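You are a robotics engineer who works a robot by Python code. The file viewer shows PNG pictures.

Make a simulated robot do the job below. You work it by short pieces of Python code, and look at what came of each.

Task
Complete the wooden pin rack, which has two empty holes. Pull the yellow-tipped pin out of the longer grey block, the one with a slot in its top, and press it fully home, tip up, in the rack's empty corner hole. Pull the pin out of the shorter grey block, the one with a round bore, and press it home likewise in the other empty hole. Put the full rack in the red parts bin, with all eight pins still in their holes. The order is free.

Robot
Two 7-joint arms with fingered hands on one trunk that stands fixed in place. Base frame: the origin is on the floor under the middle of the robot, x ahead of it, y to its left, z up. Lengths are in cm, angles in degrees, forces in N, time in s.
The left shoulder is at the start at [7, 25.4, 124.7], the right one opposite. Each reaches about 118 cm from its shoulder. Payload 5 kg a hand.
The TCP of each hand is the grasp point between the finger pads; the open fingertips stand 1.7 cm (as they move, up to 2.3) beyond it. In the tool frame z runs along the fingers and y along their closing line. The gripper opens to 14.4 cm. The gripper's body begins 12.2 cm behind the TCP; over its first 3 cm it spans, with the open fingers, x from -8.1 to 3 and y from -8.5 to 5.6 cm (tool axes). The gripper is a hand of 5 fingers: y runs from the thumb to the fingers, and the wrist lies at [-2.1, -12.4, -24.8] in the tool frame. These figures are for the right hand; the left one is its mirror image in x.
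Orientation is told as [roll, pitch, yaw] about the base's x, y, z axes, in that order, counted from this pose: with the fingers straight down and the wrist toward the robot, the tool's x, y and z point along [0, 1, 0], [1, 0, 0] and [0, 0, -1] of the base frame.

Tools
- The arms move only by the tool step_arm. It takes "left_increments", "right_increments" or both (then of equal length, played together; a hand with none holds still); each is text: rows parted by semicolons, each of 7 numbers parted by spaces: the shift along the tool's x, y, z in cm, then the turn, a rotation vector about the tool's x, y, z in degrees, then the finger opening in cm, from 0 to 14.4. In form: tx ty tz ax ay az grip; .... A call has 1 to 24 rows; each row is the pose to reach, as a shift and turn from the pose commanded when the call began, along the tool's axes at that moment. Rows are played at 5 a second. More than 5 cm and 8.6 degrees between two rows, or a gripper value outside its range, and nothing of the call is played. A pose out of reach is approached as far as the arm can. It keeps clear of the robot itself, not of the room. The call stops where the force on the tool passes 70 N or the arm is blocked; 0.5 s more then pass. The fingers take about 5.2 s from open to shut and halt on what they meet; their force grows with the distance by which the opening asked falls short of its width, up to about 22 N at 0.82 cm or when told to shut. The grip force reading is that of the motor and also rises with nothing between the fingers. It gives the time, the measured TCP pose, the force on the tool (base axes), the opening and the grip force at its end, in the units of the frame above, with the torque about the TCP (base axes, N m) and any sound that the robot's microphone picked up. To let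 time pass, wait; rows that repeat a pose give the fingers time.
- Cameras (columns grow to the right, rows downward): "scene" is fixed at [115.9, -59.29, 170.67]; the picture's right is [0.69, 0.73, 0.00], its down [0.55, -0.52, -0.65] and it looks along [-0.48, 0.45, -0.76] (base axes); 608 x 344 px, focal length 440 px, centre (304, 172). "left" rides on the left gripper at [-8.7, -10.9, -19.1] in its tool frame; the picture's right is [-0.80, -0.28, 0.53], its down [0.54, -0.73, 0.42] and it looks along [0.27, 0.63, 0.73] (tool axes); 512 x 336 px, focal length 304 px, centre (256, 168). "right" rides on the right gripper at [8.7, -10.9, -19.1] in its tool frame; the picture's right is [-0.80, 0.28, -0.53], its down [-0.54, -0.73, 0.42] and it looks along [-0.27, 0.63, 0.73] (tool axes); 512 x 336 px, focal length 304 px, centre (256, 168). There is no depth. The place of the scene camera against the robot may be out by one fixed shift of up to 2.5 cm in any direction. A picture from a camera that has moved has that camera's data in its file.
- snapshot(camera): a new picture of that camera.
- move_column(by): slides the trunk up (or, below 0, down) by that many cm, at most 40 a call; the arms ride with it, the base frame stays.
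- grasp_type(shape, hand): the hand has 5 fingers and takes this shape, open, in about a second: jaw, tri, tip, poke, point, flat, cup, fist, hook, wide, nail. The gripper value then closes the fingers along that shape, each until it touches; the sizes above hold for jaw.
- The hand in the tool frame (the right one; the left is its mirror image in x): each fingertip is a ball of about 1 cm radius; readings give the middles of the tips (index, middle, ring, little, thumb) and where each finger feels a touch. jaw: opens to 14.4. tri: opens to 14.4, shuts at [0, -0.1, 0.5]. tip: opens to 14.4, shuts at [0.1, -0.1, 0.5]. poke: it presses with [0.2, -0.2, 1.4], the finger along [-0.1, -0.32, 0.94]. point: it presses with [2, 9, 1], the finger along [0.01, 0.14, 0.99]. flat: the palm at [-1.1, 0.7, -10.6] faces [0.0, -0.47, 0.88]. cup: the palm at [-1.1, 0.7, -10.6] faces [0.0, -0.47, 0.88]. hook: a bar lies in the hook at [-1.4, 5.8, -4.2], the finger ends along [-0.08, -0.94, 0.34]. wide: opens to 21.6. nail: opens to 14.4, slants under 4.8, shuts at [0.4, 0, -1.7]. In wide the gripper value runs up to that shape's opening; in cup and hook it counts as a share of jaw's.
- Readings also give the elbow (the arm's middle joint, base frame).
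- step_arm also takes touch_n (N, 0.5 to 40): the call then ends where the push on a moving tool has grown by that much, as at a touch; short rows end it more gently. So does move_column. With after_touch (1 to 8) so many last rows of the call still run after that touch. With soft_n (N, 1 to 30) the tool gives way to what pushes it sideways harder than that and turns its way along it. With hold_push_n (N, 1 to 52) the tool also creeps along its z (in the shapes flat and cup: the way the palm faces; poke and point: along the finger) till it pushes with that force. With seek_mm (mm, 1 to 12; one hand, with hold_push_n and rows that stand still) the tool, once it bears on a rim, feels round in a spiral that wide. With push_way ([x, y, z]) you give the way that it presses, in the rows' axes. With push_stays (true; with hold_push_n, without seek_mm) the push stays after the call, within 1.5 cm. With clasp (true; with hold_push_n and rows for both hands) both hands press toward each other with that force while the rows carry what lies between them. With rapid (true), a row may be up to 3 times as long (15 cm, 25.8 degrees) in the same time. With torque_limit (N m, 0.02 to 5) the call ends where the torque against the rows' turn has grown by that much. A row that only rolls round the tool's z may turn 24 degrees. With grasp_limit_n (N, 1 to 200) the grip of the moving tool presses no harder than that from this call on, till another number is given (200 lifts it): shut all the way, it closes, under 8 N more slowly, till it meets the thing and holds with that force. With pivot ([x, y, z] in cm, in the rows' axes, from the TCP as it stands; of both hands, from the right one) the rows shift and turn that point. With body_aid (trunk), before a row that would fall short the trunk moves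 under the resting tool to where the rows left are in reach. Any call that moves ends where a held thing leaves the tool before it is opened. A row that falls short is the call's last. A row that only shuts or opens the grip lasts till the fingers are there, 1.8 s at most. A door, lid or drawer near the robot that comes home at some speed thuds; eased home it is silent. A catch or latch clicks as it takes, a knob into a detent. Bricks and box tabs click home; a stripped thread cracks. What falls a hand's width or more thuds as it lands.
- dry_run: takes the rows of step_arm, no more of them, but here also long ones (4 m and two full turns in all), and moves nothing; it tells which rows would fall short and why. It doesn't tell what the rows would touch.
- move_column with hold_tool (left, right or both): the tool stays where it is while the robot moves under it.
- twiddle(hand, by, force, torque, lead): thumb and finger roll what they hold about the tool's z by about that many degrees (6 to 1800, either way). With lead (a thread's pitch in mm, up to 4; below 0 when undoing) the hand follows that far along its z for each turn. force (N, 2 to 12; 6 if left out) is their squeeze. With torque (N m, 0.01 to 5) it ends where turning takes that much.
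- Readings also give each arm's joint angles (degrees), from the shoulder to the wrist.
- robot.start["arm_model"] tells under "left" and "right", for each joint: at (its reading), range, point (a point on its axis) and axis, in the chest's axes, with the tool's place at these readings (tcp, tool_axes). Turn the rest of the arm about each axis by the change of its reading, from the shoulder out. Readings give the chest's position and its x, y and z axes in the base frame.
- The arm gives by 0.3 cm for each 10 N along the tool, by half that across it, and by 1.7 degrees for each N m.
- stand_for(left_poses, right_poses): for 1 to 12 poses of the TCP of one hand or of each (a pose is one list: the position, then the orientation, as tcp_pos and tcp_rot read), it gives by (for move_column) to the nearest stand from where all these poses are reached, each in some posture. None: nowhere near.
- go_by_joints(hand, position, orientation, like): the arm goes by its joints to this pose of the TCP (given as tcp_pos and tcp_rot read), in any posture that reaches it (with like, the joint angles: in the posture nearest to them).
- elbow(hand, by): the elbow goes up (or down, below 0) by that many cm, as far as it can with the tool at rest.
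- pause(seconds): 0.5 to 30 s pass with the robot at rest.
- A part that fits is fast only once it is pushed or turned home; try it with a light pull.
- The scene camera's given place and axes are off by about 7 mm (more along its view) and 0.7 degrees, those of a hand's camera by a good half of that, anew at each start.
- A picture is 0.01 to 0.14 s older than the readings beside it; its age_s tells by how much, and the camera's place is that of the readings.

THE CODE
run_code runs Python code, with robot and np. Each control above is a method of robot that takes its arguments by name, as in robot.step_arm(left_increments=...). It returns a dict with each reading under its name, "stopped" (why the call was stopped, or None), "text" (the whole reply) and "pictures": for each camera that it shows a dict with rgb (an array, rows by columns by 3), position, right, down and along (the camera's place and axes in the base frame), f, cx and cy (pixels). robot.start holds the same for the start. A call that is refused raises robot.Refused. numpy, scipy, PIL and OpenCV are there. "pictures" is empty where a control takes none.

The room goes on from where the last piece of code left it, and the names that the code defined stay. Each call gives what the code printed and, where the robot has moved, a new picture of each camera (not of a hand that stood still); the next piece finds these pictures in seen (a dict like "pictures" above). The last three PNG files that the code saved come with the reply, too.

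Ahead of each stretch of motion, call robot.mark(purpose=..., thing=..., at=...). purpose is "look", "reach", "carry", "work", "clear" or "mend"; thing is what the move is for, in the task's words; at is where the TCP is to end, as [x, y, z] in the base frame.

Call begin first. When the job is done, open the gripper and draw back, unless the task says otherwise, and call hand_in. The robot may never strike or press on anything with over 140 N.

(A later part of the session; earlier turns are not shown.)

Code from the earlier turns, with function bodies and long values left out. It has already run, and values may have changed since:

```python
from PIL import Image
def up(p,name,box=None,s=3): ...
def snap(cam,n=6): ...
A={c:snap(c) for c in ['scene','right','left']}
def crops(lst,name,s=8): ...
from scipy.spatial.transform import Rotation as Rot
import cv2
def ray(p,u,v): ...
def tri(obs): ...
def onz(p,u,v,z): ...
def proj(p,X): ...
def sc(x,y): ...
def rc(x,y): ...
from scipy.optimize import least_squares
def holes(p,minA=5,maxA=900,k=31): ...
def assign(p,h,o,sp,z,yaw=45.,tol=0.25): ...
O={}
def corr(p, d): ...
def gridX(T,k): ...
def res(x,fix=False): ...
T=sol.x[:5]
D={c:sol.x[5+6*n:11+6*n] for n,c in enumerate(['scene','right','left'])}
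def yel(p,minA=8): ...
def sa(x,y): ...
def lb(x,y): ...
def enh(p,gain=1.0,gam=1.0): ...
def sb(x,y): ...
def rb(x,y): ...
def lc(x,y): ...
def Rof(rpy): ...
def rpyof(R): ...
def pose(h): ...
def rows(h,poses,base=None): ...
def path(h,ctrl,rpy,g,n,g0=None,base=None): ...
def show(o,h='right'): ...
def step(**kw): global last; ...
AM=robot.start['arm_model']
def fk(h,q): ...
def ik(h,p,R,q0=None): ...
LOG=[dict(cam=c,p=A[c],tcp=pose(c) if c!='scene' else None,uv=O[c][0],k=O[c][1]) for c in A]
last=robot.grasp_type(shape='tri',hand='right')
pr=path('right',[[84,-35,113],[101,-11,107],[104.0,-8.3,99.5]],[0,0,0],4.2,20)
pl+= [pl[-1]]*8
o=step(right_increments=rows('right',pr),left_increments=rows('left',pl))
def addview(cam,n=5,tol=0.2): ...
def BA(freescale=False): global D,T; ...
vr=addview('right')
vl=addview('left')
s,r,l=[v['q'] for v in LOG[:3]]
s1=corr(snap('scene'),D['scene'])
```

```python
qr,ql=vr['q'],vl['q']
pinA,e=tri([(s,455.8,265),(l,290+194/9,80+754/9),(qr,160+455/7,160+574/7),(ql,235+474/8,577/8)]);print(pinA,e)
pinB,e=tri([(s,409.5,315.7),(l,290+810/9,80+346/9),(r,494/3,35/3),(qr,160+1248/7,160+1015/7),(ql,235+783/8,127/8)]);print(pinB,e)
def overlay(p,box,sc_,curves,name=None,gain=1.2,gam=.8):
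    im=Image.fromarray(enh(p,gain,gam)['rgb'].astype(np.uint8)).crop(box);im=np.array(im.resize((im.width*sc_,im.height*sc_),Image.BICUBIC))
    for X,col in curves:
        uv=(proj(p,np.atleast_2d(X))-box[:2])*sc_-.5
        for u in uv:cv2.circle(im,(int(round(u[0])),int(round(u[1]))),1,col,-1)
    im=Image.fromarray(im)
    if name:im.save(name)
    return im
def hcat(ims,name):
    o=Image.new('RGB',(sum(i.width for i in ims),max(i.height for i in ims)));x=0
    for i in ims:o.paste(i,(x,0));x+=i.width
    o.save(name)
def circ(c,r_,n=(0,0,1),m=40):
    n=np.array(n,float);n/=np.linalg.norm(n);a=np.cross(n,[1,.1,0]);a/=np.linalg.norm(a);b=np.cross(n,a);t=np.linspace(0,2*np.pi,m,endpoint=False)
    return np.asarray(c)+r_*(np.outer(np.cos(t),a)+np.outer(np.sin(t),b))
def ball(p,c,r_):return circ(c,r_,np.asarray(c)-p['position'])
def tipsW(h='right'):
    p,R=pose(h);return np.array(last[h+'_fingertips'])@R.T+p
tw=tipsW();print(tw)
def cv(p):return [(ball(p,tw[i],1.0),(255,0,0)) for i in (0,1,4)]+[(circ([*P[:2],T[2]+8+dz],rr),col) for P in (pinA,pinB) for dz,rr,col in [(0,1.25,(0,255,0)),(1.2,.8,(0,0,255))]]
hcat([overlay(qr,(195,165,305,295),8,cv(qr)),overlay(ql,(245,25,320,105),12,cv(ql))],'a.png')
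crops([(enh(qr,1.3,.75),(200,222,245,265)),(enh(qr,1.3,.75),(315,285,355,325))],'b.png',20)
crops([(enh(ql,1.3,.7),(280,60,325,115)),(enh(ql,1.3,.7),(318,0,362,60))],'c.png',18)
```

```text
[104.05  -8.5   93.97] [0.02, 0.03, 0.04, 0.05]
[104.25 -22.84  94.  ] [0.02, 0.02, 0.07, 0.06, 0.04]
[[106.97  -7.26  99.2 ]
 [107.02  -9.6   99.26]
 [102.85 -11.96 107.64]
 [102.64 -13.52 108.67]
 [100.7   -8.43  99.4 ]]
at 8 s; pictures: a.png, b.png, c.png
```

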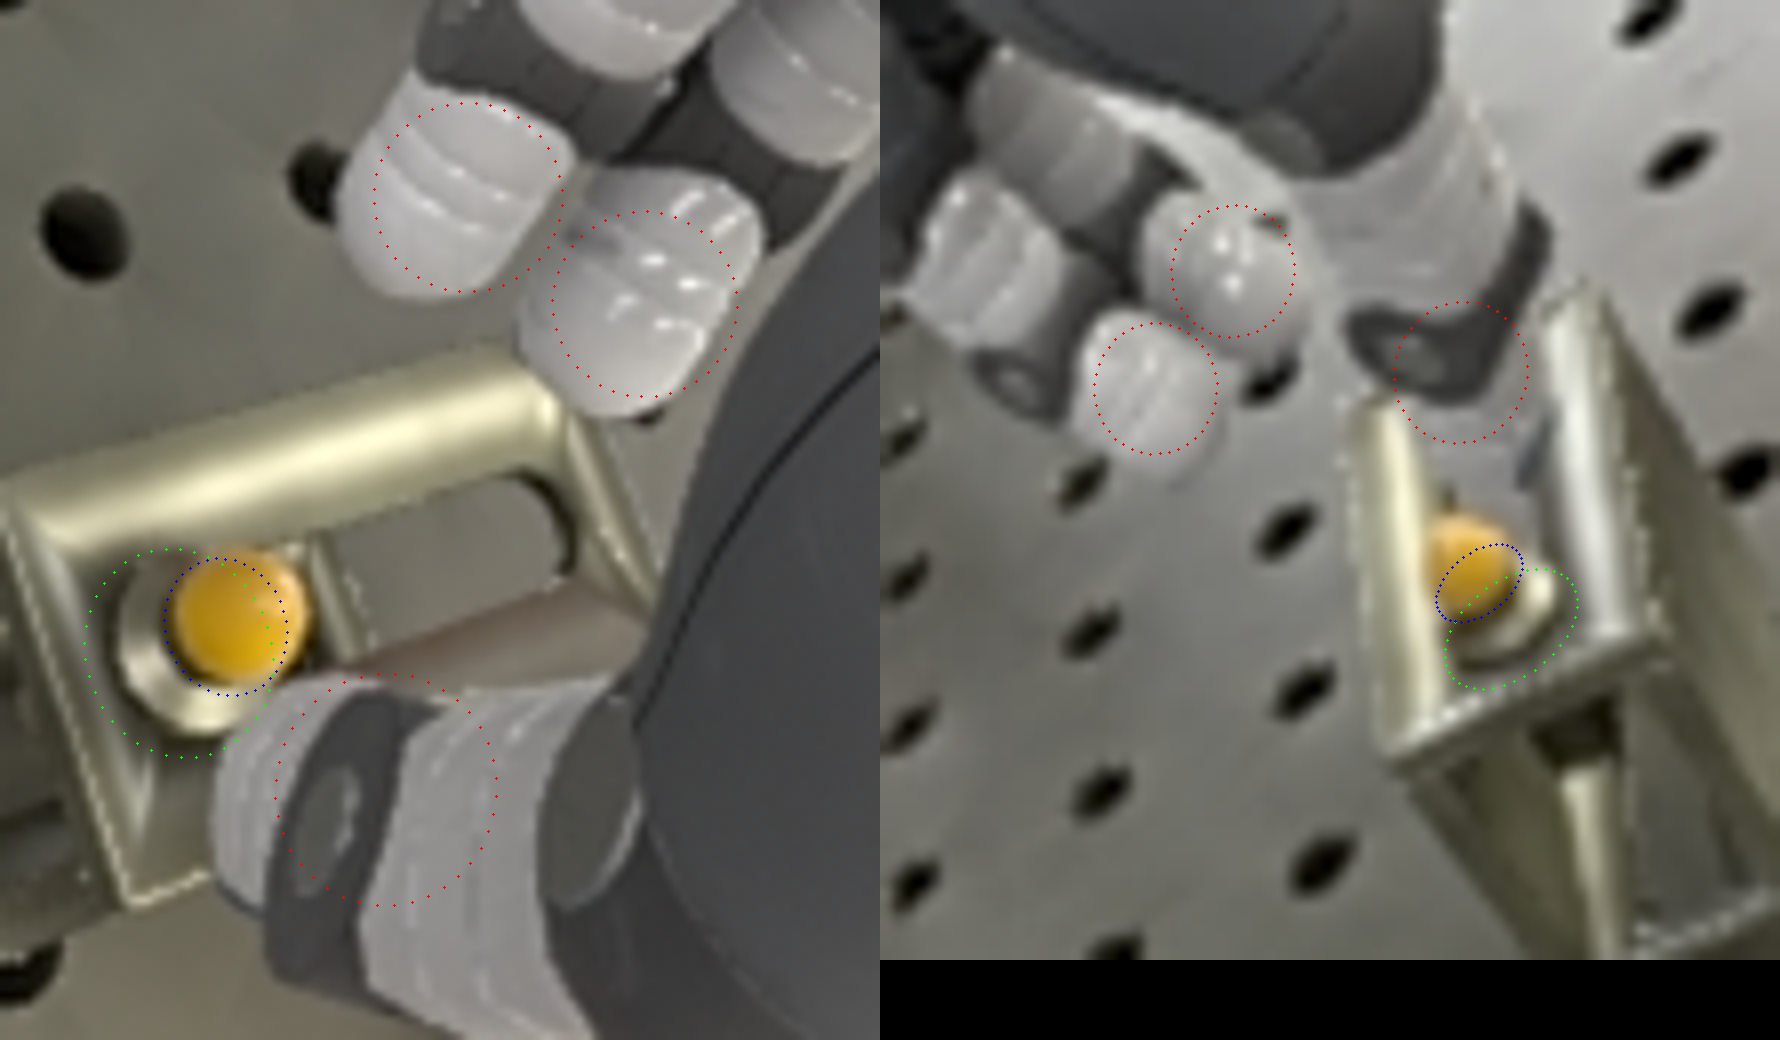

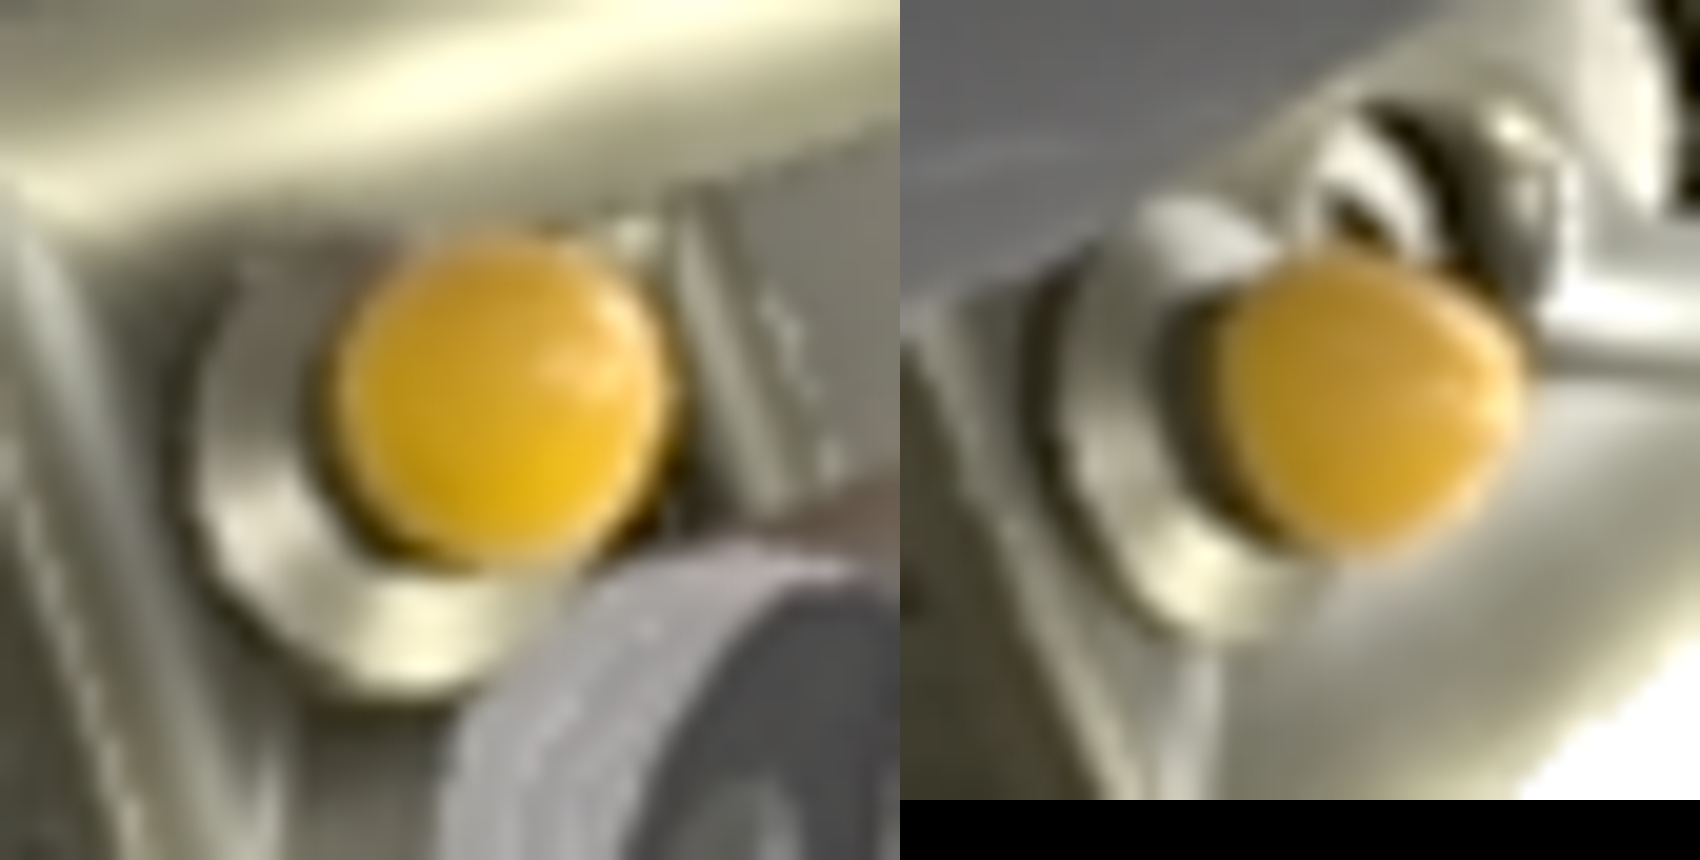

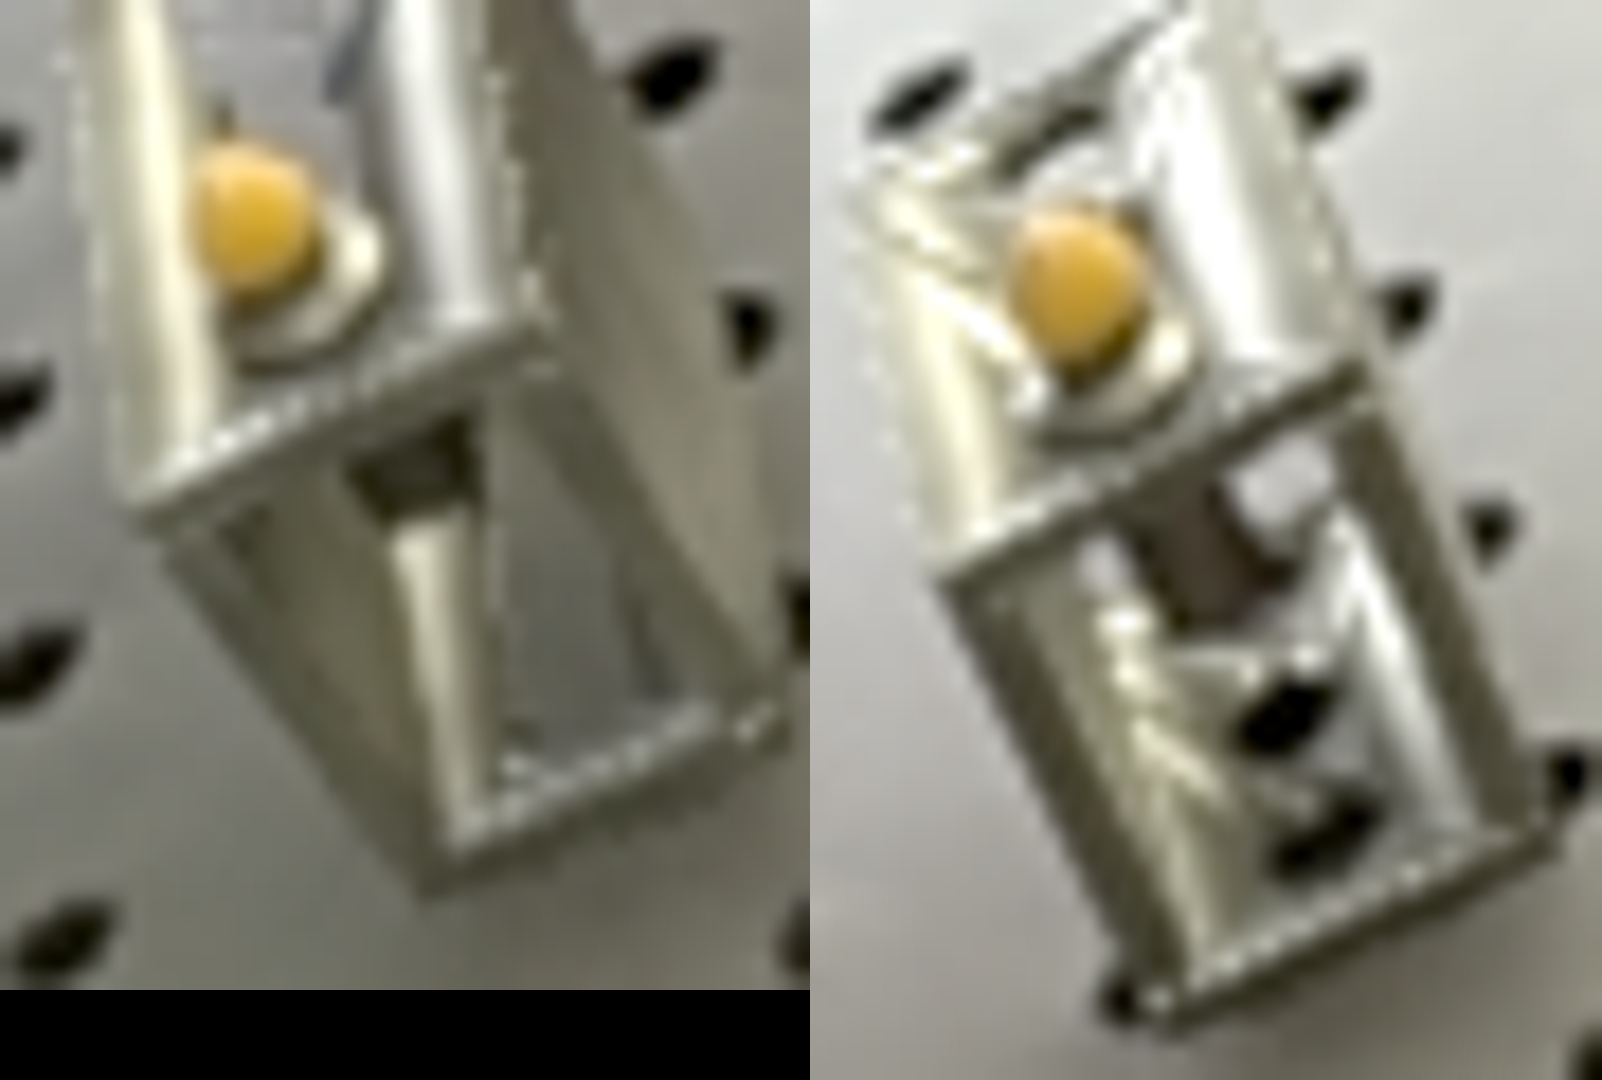

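```python
for n,a,b,i in [('index',(425,212),(288,425),0),('middle',(607,330),(370,300),1)]:
    x,e=tri([(qr,195+a[0]/8,165+a[1]/8),(ql,245+b[0]/12,25+b[1]/12)]);print(n,x,e,x-tw[i])
for n,a,b in [('near left',(236,457),(130,500)),('near right',(360,828),(535,315))]:
    print(n,tri([(qr,160+a[0]/7,160+a[1]/7),(ql,280+b[0]/18,60+b[1]/18)]))
zt=T[2]+8
prof=[(0.0,1.1,(0,255,0)),(0.35,1.1,(0,255,0)),(1.3,.8,(0,0,255)),(2.45,.25,(255,0,0)),(-3,.8,(255,0,255))]
def pinm(P,z):return [(circ([*P[:2],z+dz],rr),col) for dz,rr,col in prof]
hcat([overlay(qr,(200,222,245,265),18,pinm(pinA,zt)),overlay(qr,(315,285,355,325),18,pinm(pinB,zt))],'a.png')
hcat([overlay(ql,(280,60,325,105),18,pinm(pinA,zt)),overlay(ql,(318,0,362,50),18,pinm(pinB,zt))],'b.png')
rp=[]
for a,b in [((176,205),(1204,768)),((252,322),(1319,572)),((333,446),(1421,397)),((417,577),(1509,243)),((492,346),(1251,284)),((580,470),(1353,132))]:
    x,e=tri([sc(*a),rc(*b)]);print(x,e);rp.append(x)
cvs=sum([pinm(P,T[2]+3.95) for P in rp],[])
hcat([overlay(s,(130,235,180,290),16,cvs),overlay(r,(145,238,195,295),16,cvs)],'c.png')
```

```text
index [106.95  -7.07  98.59] [0.02, 0.02] [-0.02  0.19 -0.61]
middle [106.75  -9.44  98.86] [0.02, 0.02] [-0.27  0.16 -0.4 ]
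near left (array([104.57,  -5.48,  92.63]), [0.06, 0.06])
near right (array([101.1 ,  -9.09,  92.44]), [0.01, 0.01])
[ 56.13 -49.56  89.93] [0.02, 0.02]
[ 61.08 -49.93  89.88] [0.01, 0.01]
[ 66.08 -50.29  89.89] [0.01, 0.01]
[ 71.03 -50.64  89.88] [0.05, 0.05]
[ 66.44 -45.3   89.87] [0.02, 0.02]
[ 71.42 -45.65  89.93] [0.03, 0.03]
at 8 s; pictures: a.png, b.png, c.png
```

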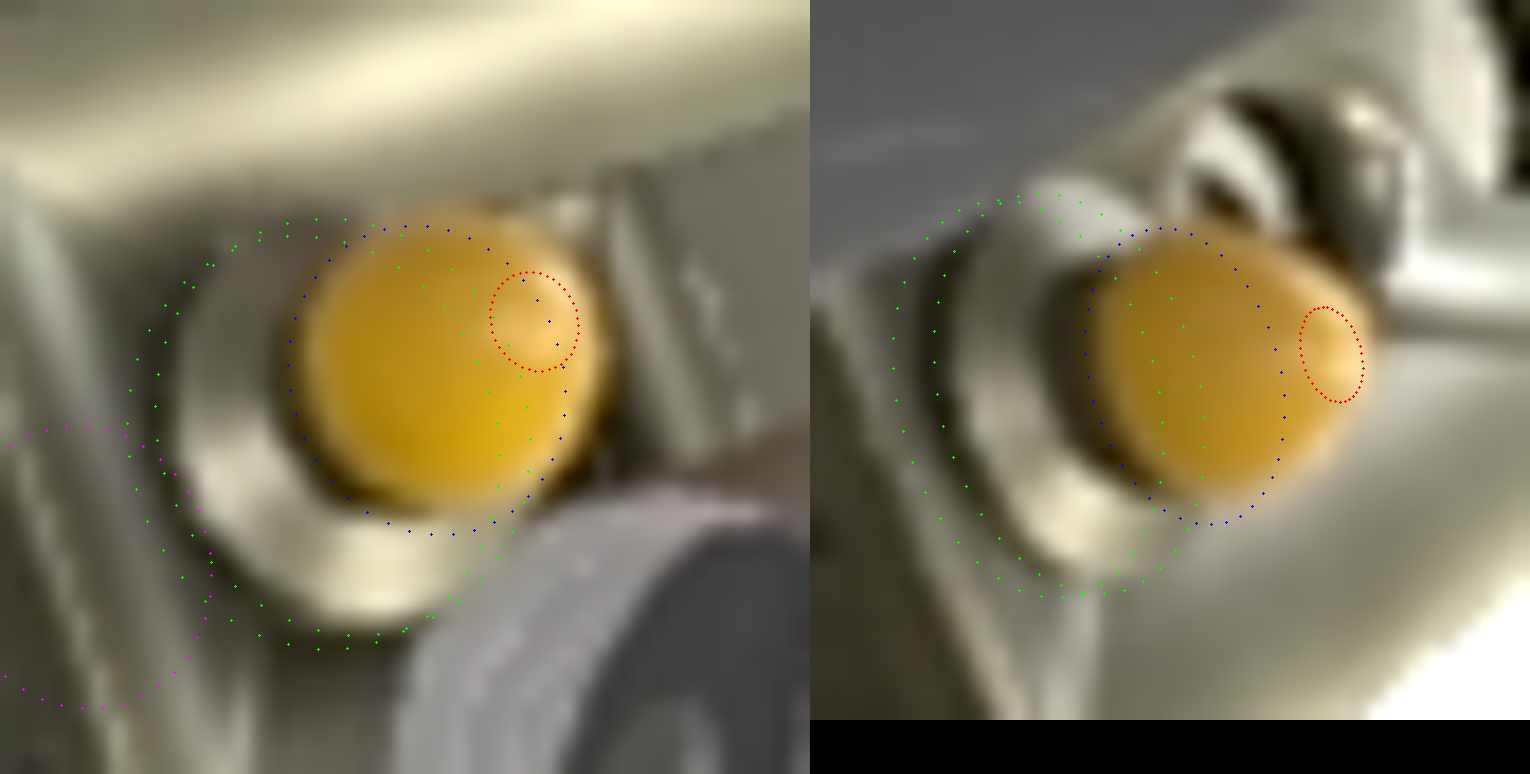

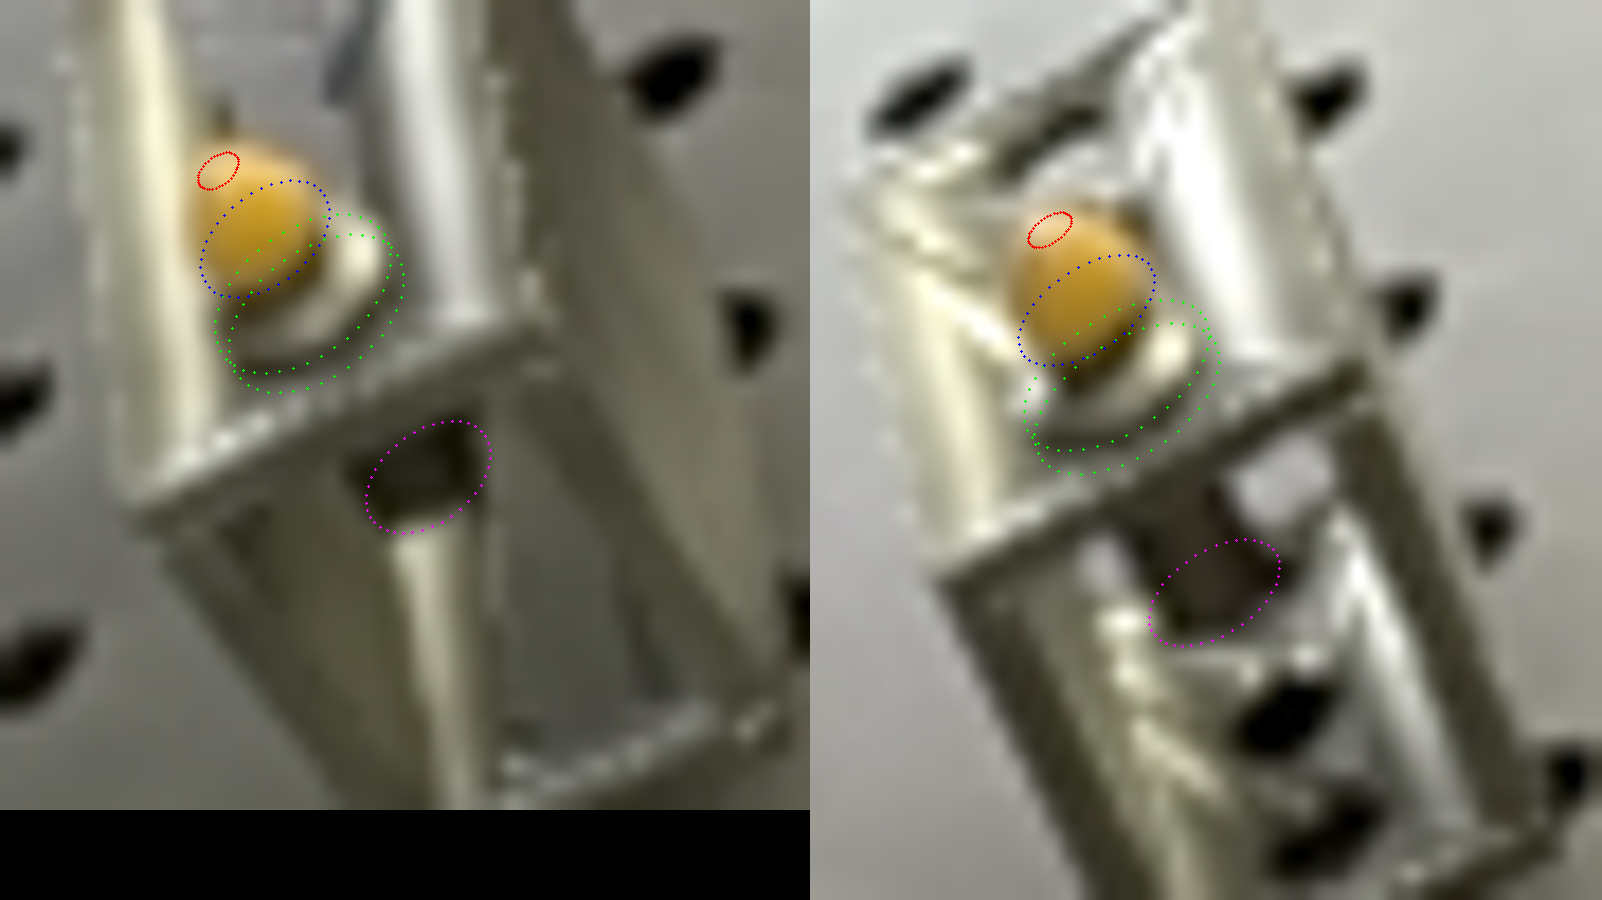

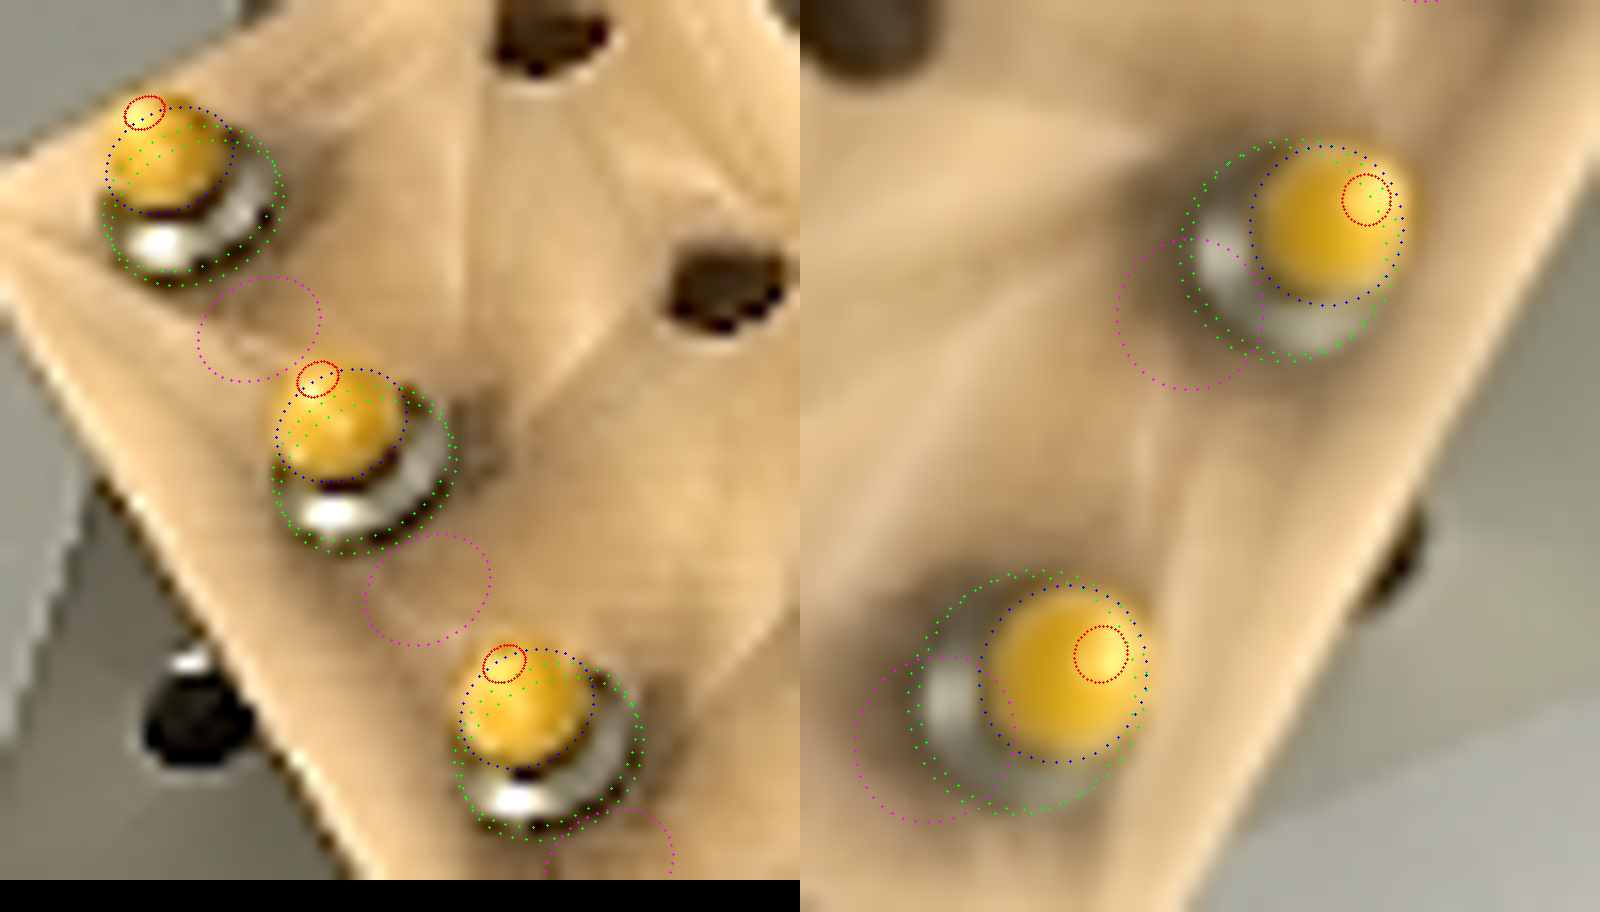

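```python
p0,Rb=pose('right');Rg=Rof([0,0,0])
xy=np.array([103.9,-8.64])
zs=[99.4,98.9,98.4,97.9,97.4,96.9,96.4,95.9,95.5,95.2,94.95,94.75,94.6,94.45,94.3,94.15,94.0,93.85,93.7]
ps=[]
for i,z in enumerate(zs):
    f=min(1,(i+1)/6);ps.append((np.r_[p0[:2]+(xy-p0[:2])*f,z],Rb,4.2-1.6*min(1,(i+1)/4)))
o=step(right_increments=rows('right',ps),touch_n=2.5);show(o)
vr=addview('right');qr=vr['q'];ql=dict(vl['q']);ql['rgb']=snap('left')['rgb'];tw=tipsW();print(tw)
def cv(p):return [(ball(p,tw[i],1.0),(255,0,0)) for i in (0,1,4)]+pinm(pinA,92.5)
hcat([overlay(qr,(205,175,305,285),9,cv(qr)),overlay(ql,(255,30,335,115),11,cv(ql))],'a.png')
```

```text
t 10.7 stopped stopped in row 14 (right hand): the force on the tool changed by as much as was asked; the commanded pose now lies on the row's line, as far along as the tool got
   right_tcp_pos: [103.85, -8.65, 94.83]
   right_tcp_rot: [-0.3, -0.4, 0.1]
   right_wrist_force: [-0.4, -0.4, 1.3]
   right_ft_torque: [0.02, -0.05, -0.03]
   right_gripper_width: 2.49
   right_gripper_force: 0.1
   right_shape: tri
   right_fingertips: [[1.25, 2.37, 0.61], [-1.12, 2.41, 0.57], [-3.46, -0.97, -7.84], [-5.18, -1.17, -8.83], [0.02, -2.38, 0.41]]
   right_touch: [[1.48, 2.45, 1.73], -, -, -, -]
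   right_joint angles: [71.3, 7.8, -48.5, 49.3, 31.1, -71.0, 29.9]
   right_elbow: [51.97, -29.05, 111.93]
   right joints allow a turn about the tool's z of: [40.0, -40.0]
   chest position: [0.78, 0.11, 124.73]
   stopped in row 14 (right hand): the force on the tool changed by as much as was asked; the commanded pose now lies on the row's line, as far along as the tool got
right holes 43 / 44 rms 0.26 dev [-0.05 -0.02  0.06  0.04  0.    0.03]
[[106.22  -7.4   94.23]
 [106.27  -9.77  94.28]
 [102.83 -12.07 102.68]
 [102.63 -13.79 103.68]
 [101.47  -8.64  94.4 ]]
at 11 s; pictures: scene, right, a.png
```

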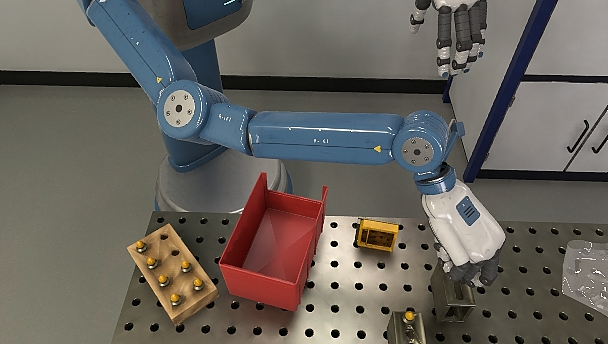

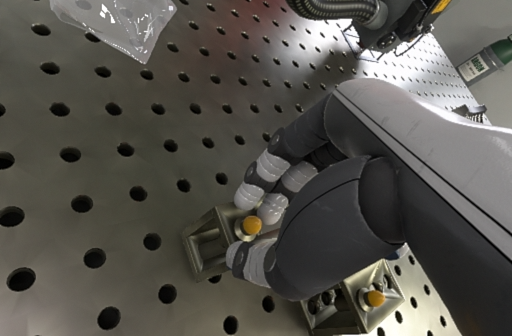

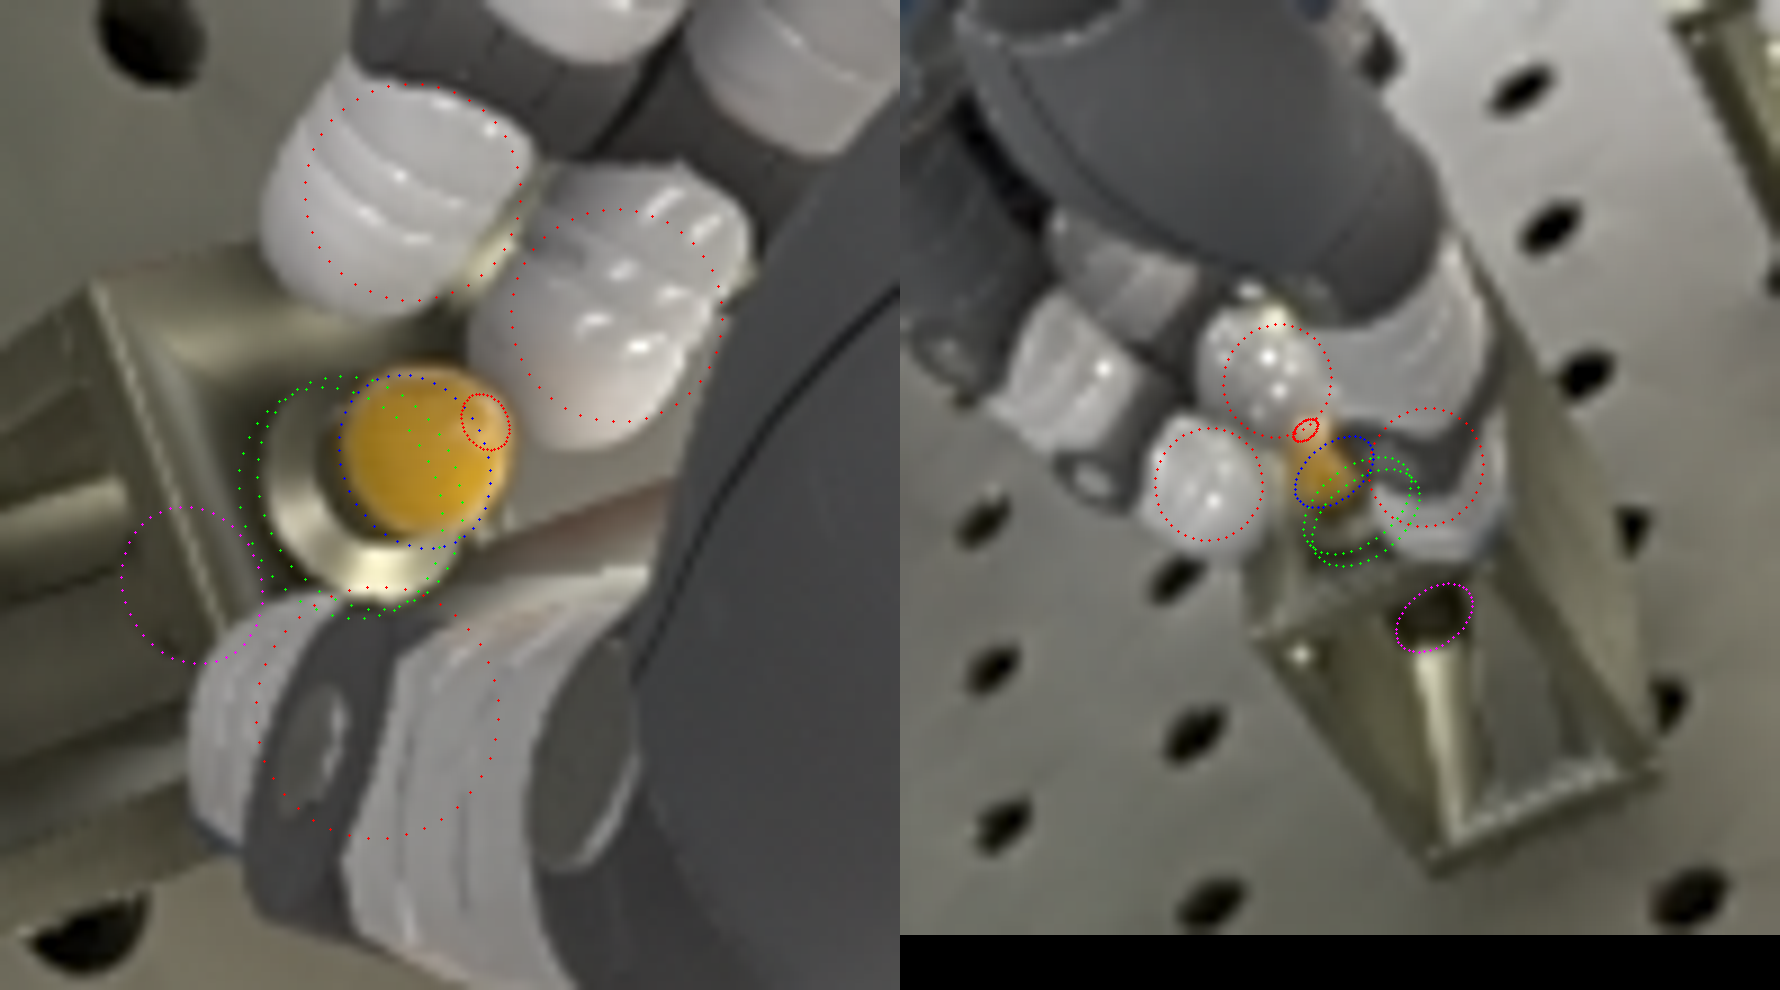

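```python
o=step(right_increments='0 0 0 0 0 0 0; 0 0 0 0 0 0 0');show(o)
def look(name='a.png',extra=lambda p:[],lbox=(255,30,335,115),ls=11):
    global vr,qr,ql,tw
    vr=addview('right');qr=vr['q'];ql=dict(vl['q']);ql['rgb']=snap('left')['rgb'];tw=tipsW()
    hcat([overlay(qr,(195,175,305,285),9,extra(qr)),overlay(ql,lbox,ls,extra(ql))],name)
look(extra=lambda p:pinm(pinA,92.5))
```

```text
t 12.6 stopped None
   right_tcp_pos: [103.86, -8.6, 94.9]
   right_tcp_rot: [-0.4, -0.5, 0.2]
   right_wrist_force: [-0.1, -0.5, 1.9]
   right_mean force: [1.08, -0.33, 1.96]
   right_ft_torque: [-0.04, -0.09, 0.03]
   right_gripper_width: 0.48
   right_gripper_force: 21.9
   right_shape: tri
   right_fingertips: [[1.31, 0.78, 0.55], [-1.43, 1.37, 0.58], [-3.45, -0.84, -8.88], [-5.21, -0.93, -9.68], [-0.14, -1.09, 0.31]]
   right_touch: [[0.69, 0.72, 0.46], [-0.77, 1.16, 1.38], -, -, [-0.12, -0.33, 0.4]]
   right_joint angles: [71.3, 7.8, -48.5, 49.4, 31.0, -71.0, 29.9]
   right_elbow: [52.1, -29.21, 111.83]
   right joints allow a turn about the tool's z of: [40.0, -40.0]
   chest position: [0.78, 0.11, 124.73]
right holes 43 / 45 rms 0.26 dev [-0.07 -0.01  0.05  0.04  0.03  0.02]
at 13 s; pictures: scene, right, a.png
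```

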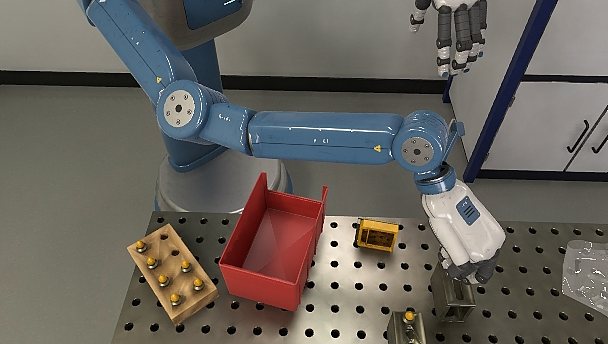

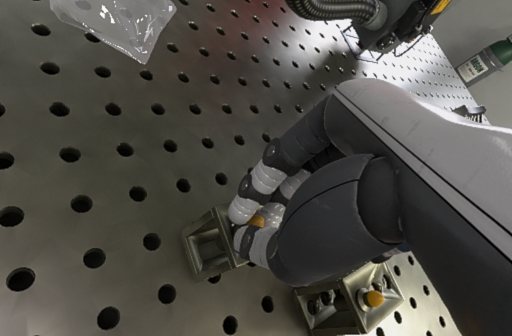

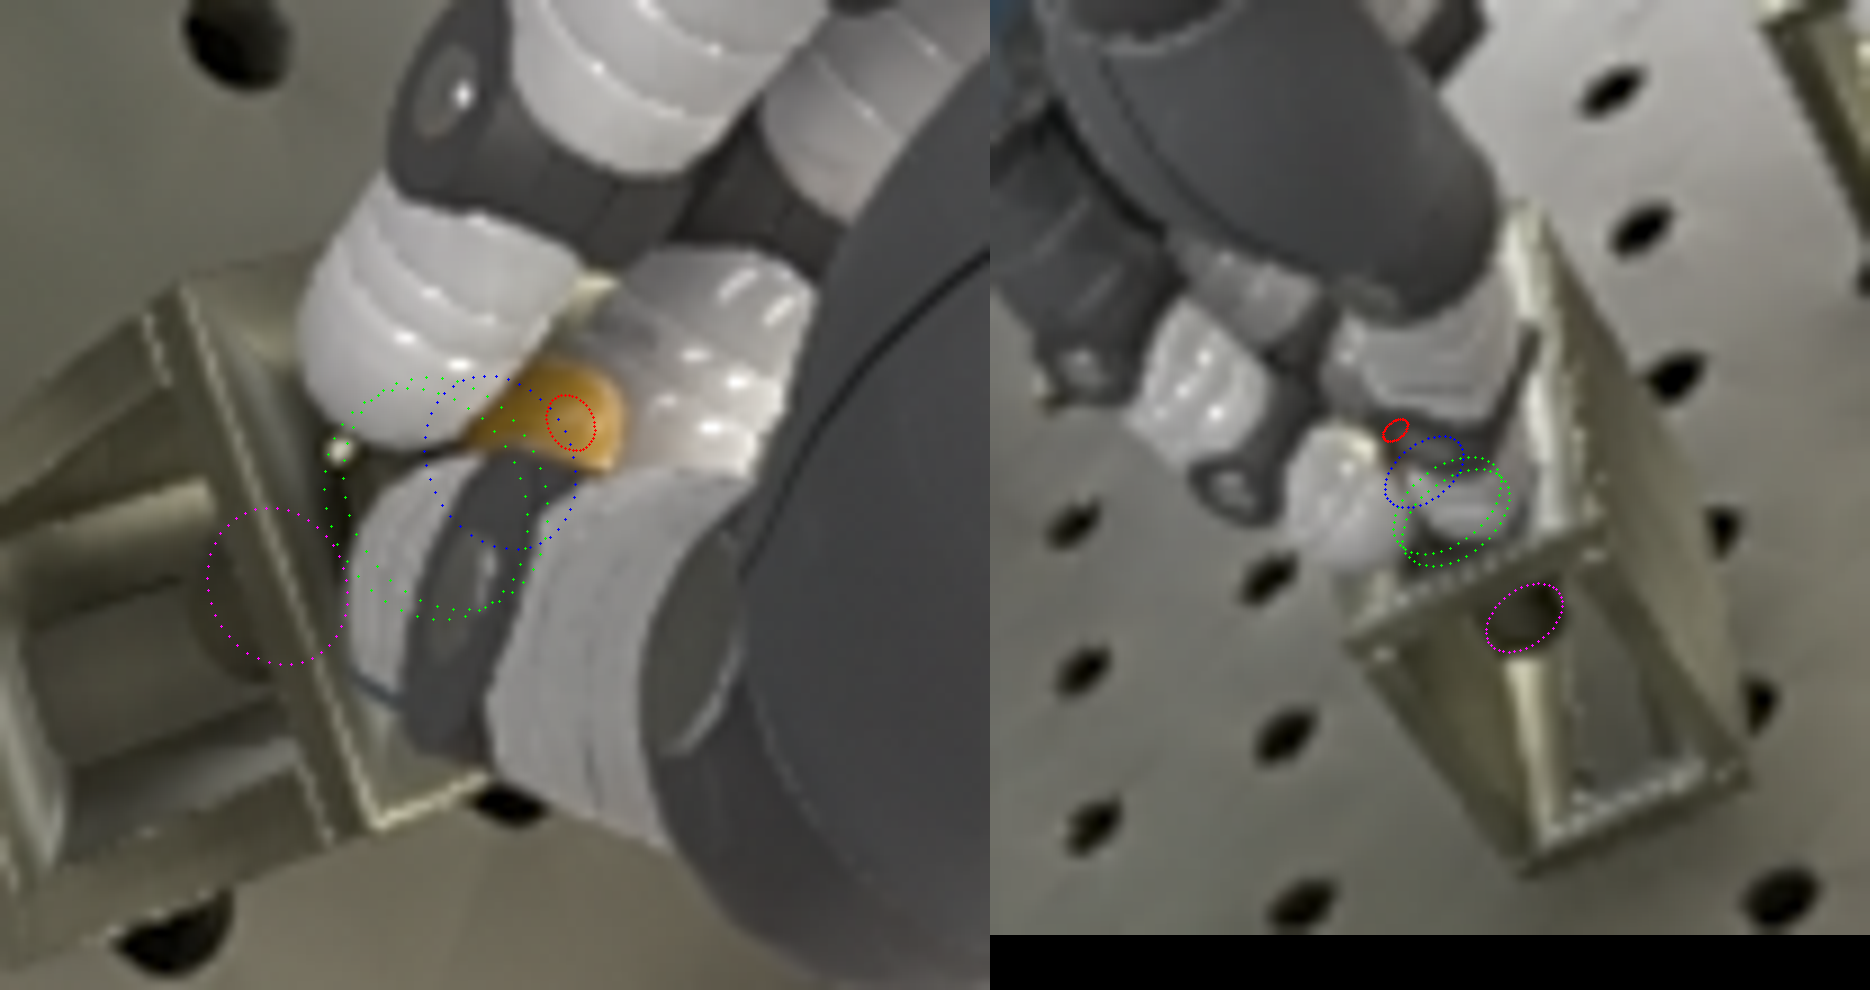

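```python
robot.mark(purpose='work',thing='pull the pin out of the longer grey block',at=[103.9,-8.6,99.5])
def lin(d,fr,g,h='right',**kw):
    p0,Rb=pose(h);return step(**{h+'_increments':rows(h,[(p0+np.array(d)*f,Rb,g) for f in fr])},**kw)
o=lin([0,0,1.3],[.1,.25,.42,.6,.8,1],0);show(o)
look(extra=lambda p:pinm(pinA,92.5+1.3))
```

```text
t 14.3 stopped None
   right_tcp_pos: [103.83, -8.5, 96.14]
   right_tcp_rot: [-0.4, -0.4, 0.1]
   right_wrist_force: [1.6, -1.3, -0.8]
   right_ft_torque: [-0.01, -0.03, 0.0]
   right_gripper_width: 0.41
   right_gripper_force: 21.9
   right_shape: tri
   right_fingertips: [[1.31, 0.78, 0.55], [-1.29, 1.66, 0.63], [-3.5, -0.56, -9.3], [-5.29, -0.74, -9.96], [-0.14, -0.94, 0.23]]
   right_touch: [[0.68, 0.85, 0.76], [-0.72, 1.2, 1.26], -, -, [-0.08, -0.23, 0.41]]
   right_joint angles: [72.0, 7.9, -48.3, 49.7, 31.2, -72.0, 29.7]
   right_elbow: [51.97, -29.35, 112.75]
   right joints allow a turn about the tool's z of: [40.0, -50.0]
   chest position: [0.84, 0.1, 124.73]
right holes 44 / 44 rms 0.22 dev [-0.11  0.1   0.05  0.1   0.03 -0.  ]
at 14 s; pictures: scene, right, a.png
```

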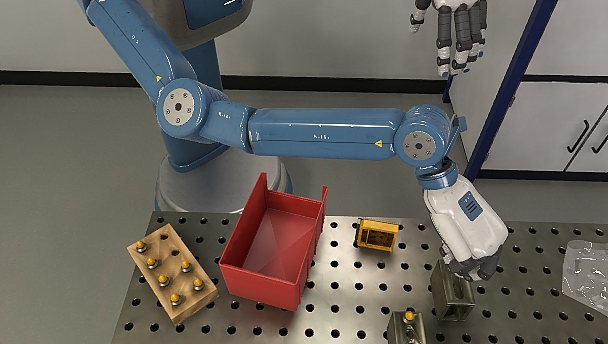

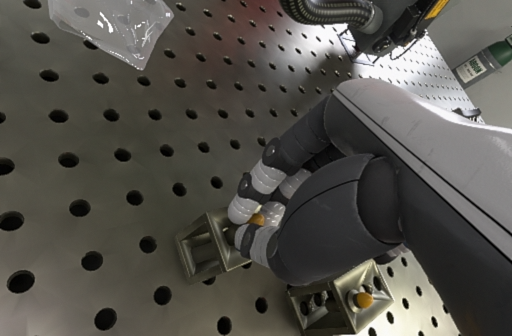

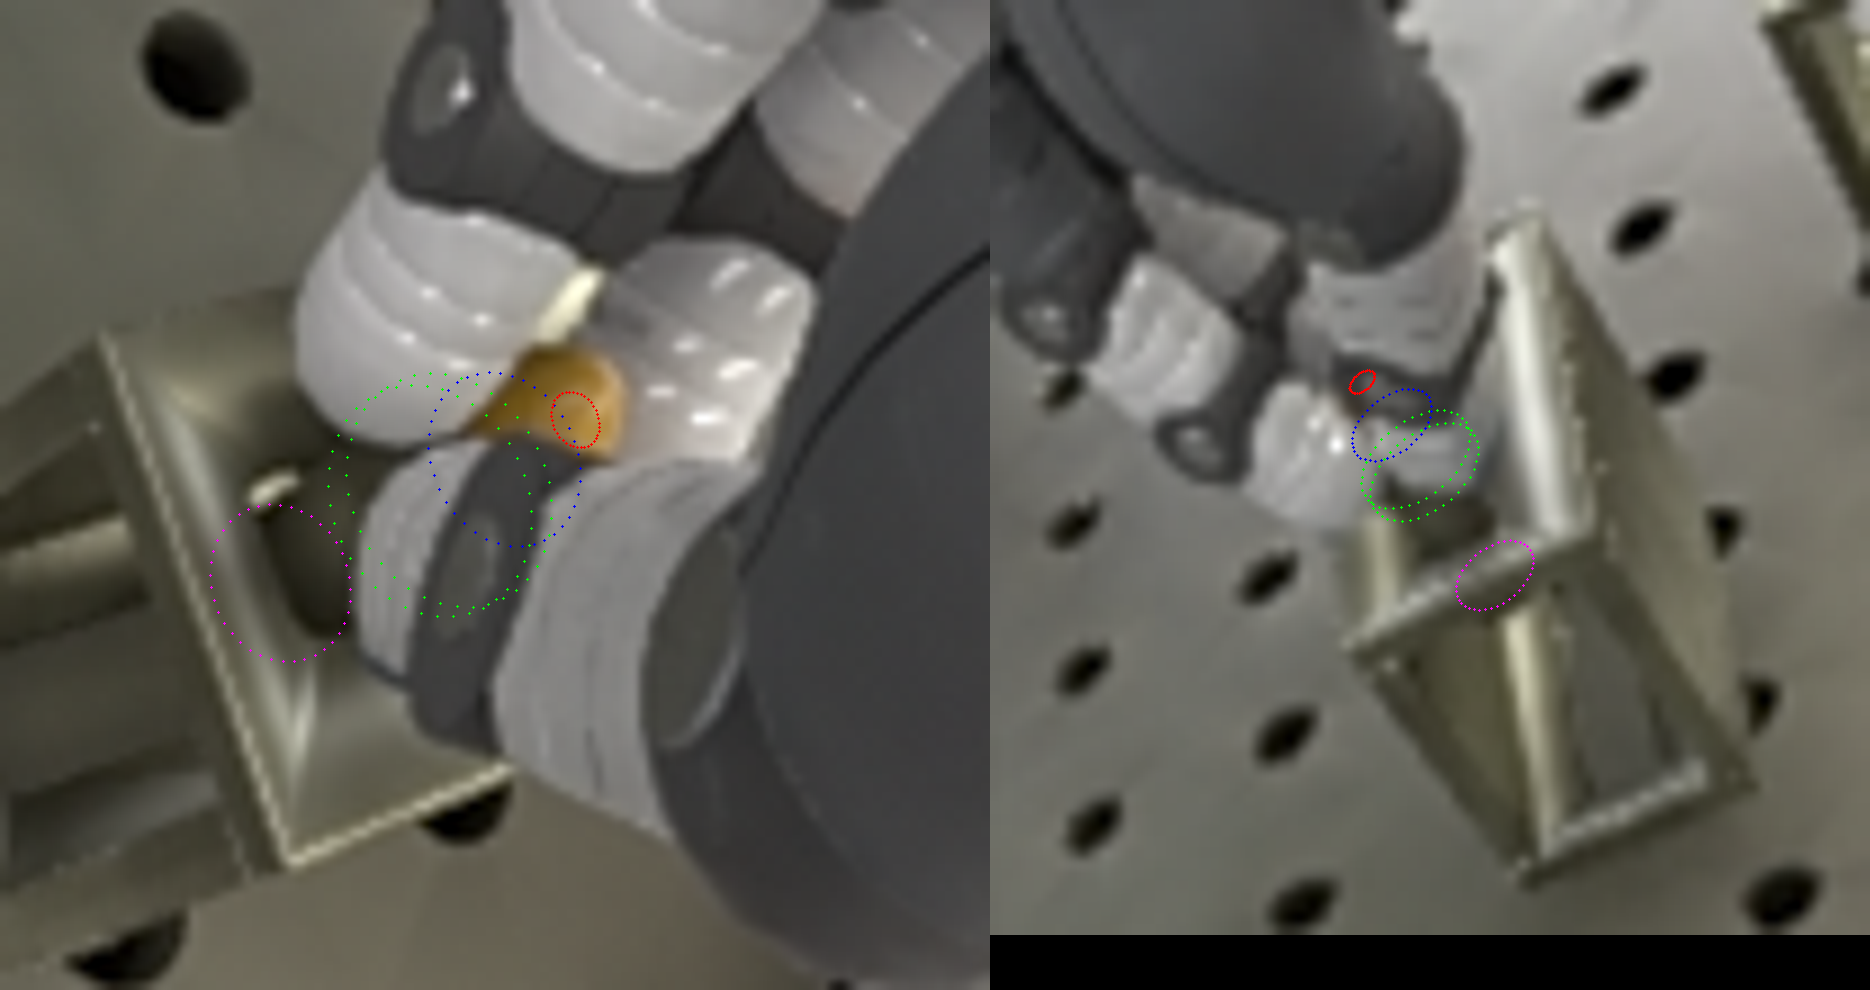

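```python
o=lin([0.15,-0.15,3.2],[.08,.2,.35,.5,.68,.86,1],0,grasp_limit_n=12);show(o)
look(extra=lambda p:[],lbox=(255,25,325,100),ls=13)
```

```text
t 16.1 stopped None
   right_tcp_pos: [103.94, -8.79, 99.3]
   right_tcp_rot: [-0.2, -0.3, 0.1]
   right_wrist_force: [-0.4, -0.3, -1.4]
   right_ft_torque: [-0.05, 0.02, 0.02]
   right_gripper_width: 0.39
   right_gripper_force: 11.6
   right_shape: tri
   right_fingertips: [[1.26, 0.89, 0.57], [-1.29, 1.66, 0.63], [-3.5, -0.56, -9.3], [-5.29, -0.74, -9.96], [-0.16, -1.05, 0.31]]
   right_touch: [[0.54, 0.81, 0.65], [-0.67, 1.16, 0.96], -, -, [-0.09, -0.25, 0.45]]
   right_joint angles: [74.0, 7.6, -47.3, 49.2, 31.9, -74.0, 28.8]
   right_elbow: [52.77, -29.13, 114.23]
   right joints allow a turn about the tool's z of: [40.0, -40.0]
   chest position: [0.81, 0.12, 124.73]
right holes 50 / 50 rms 0.26 dev [-0.12  0.08 -0.08  0.12 -0.    0.1 ]
at 16 s; pictures: scene, right, a.png
```

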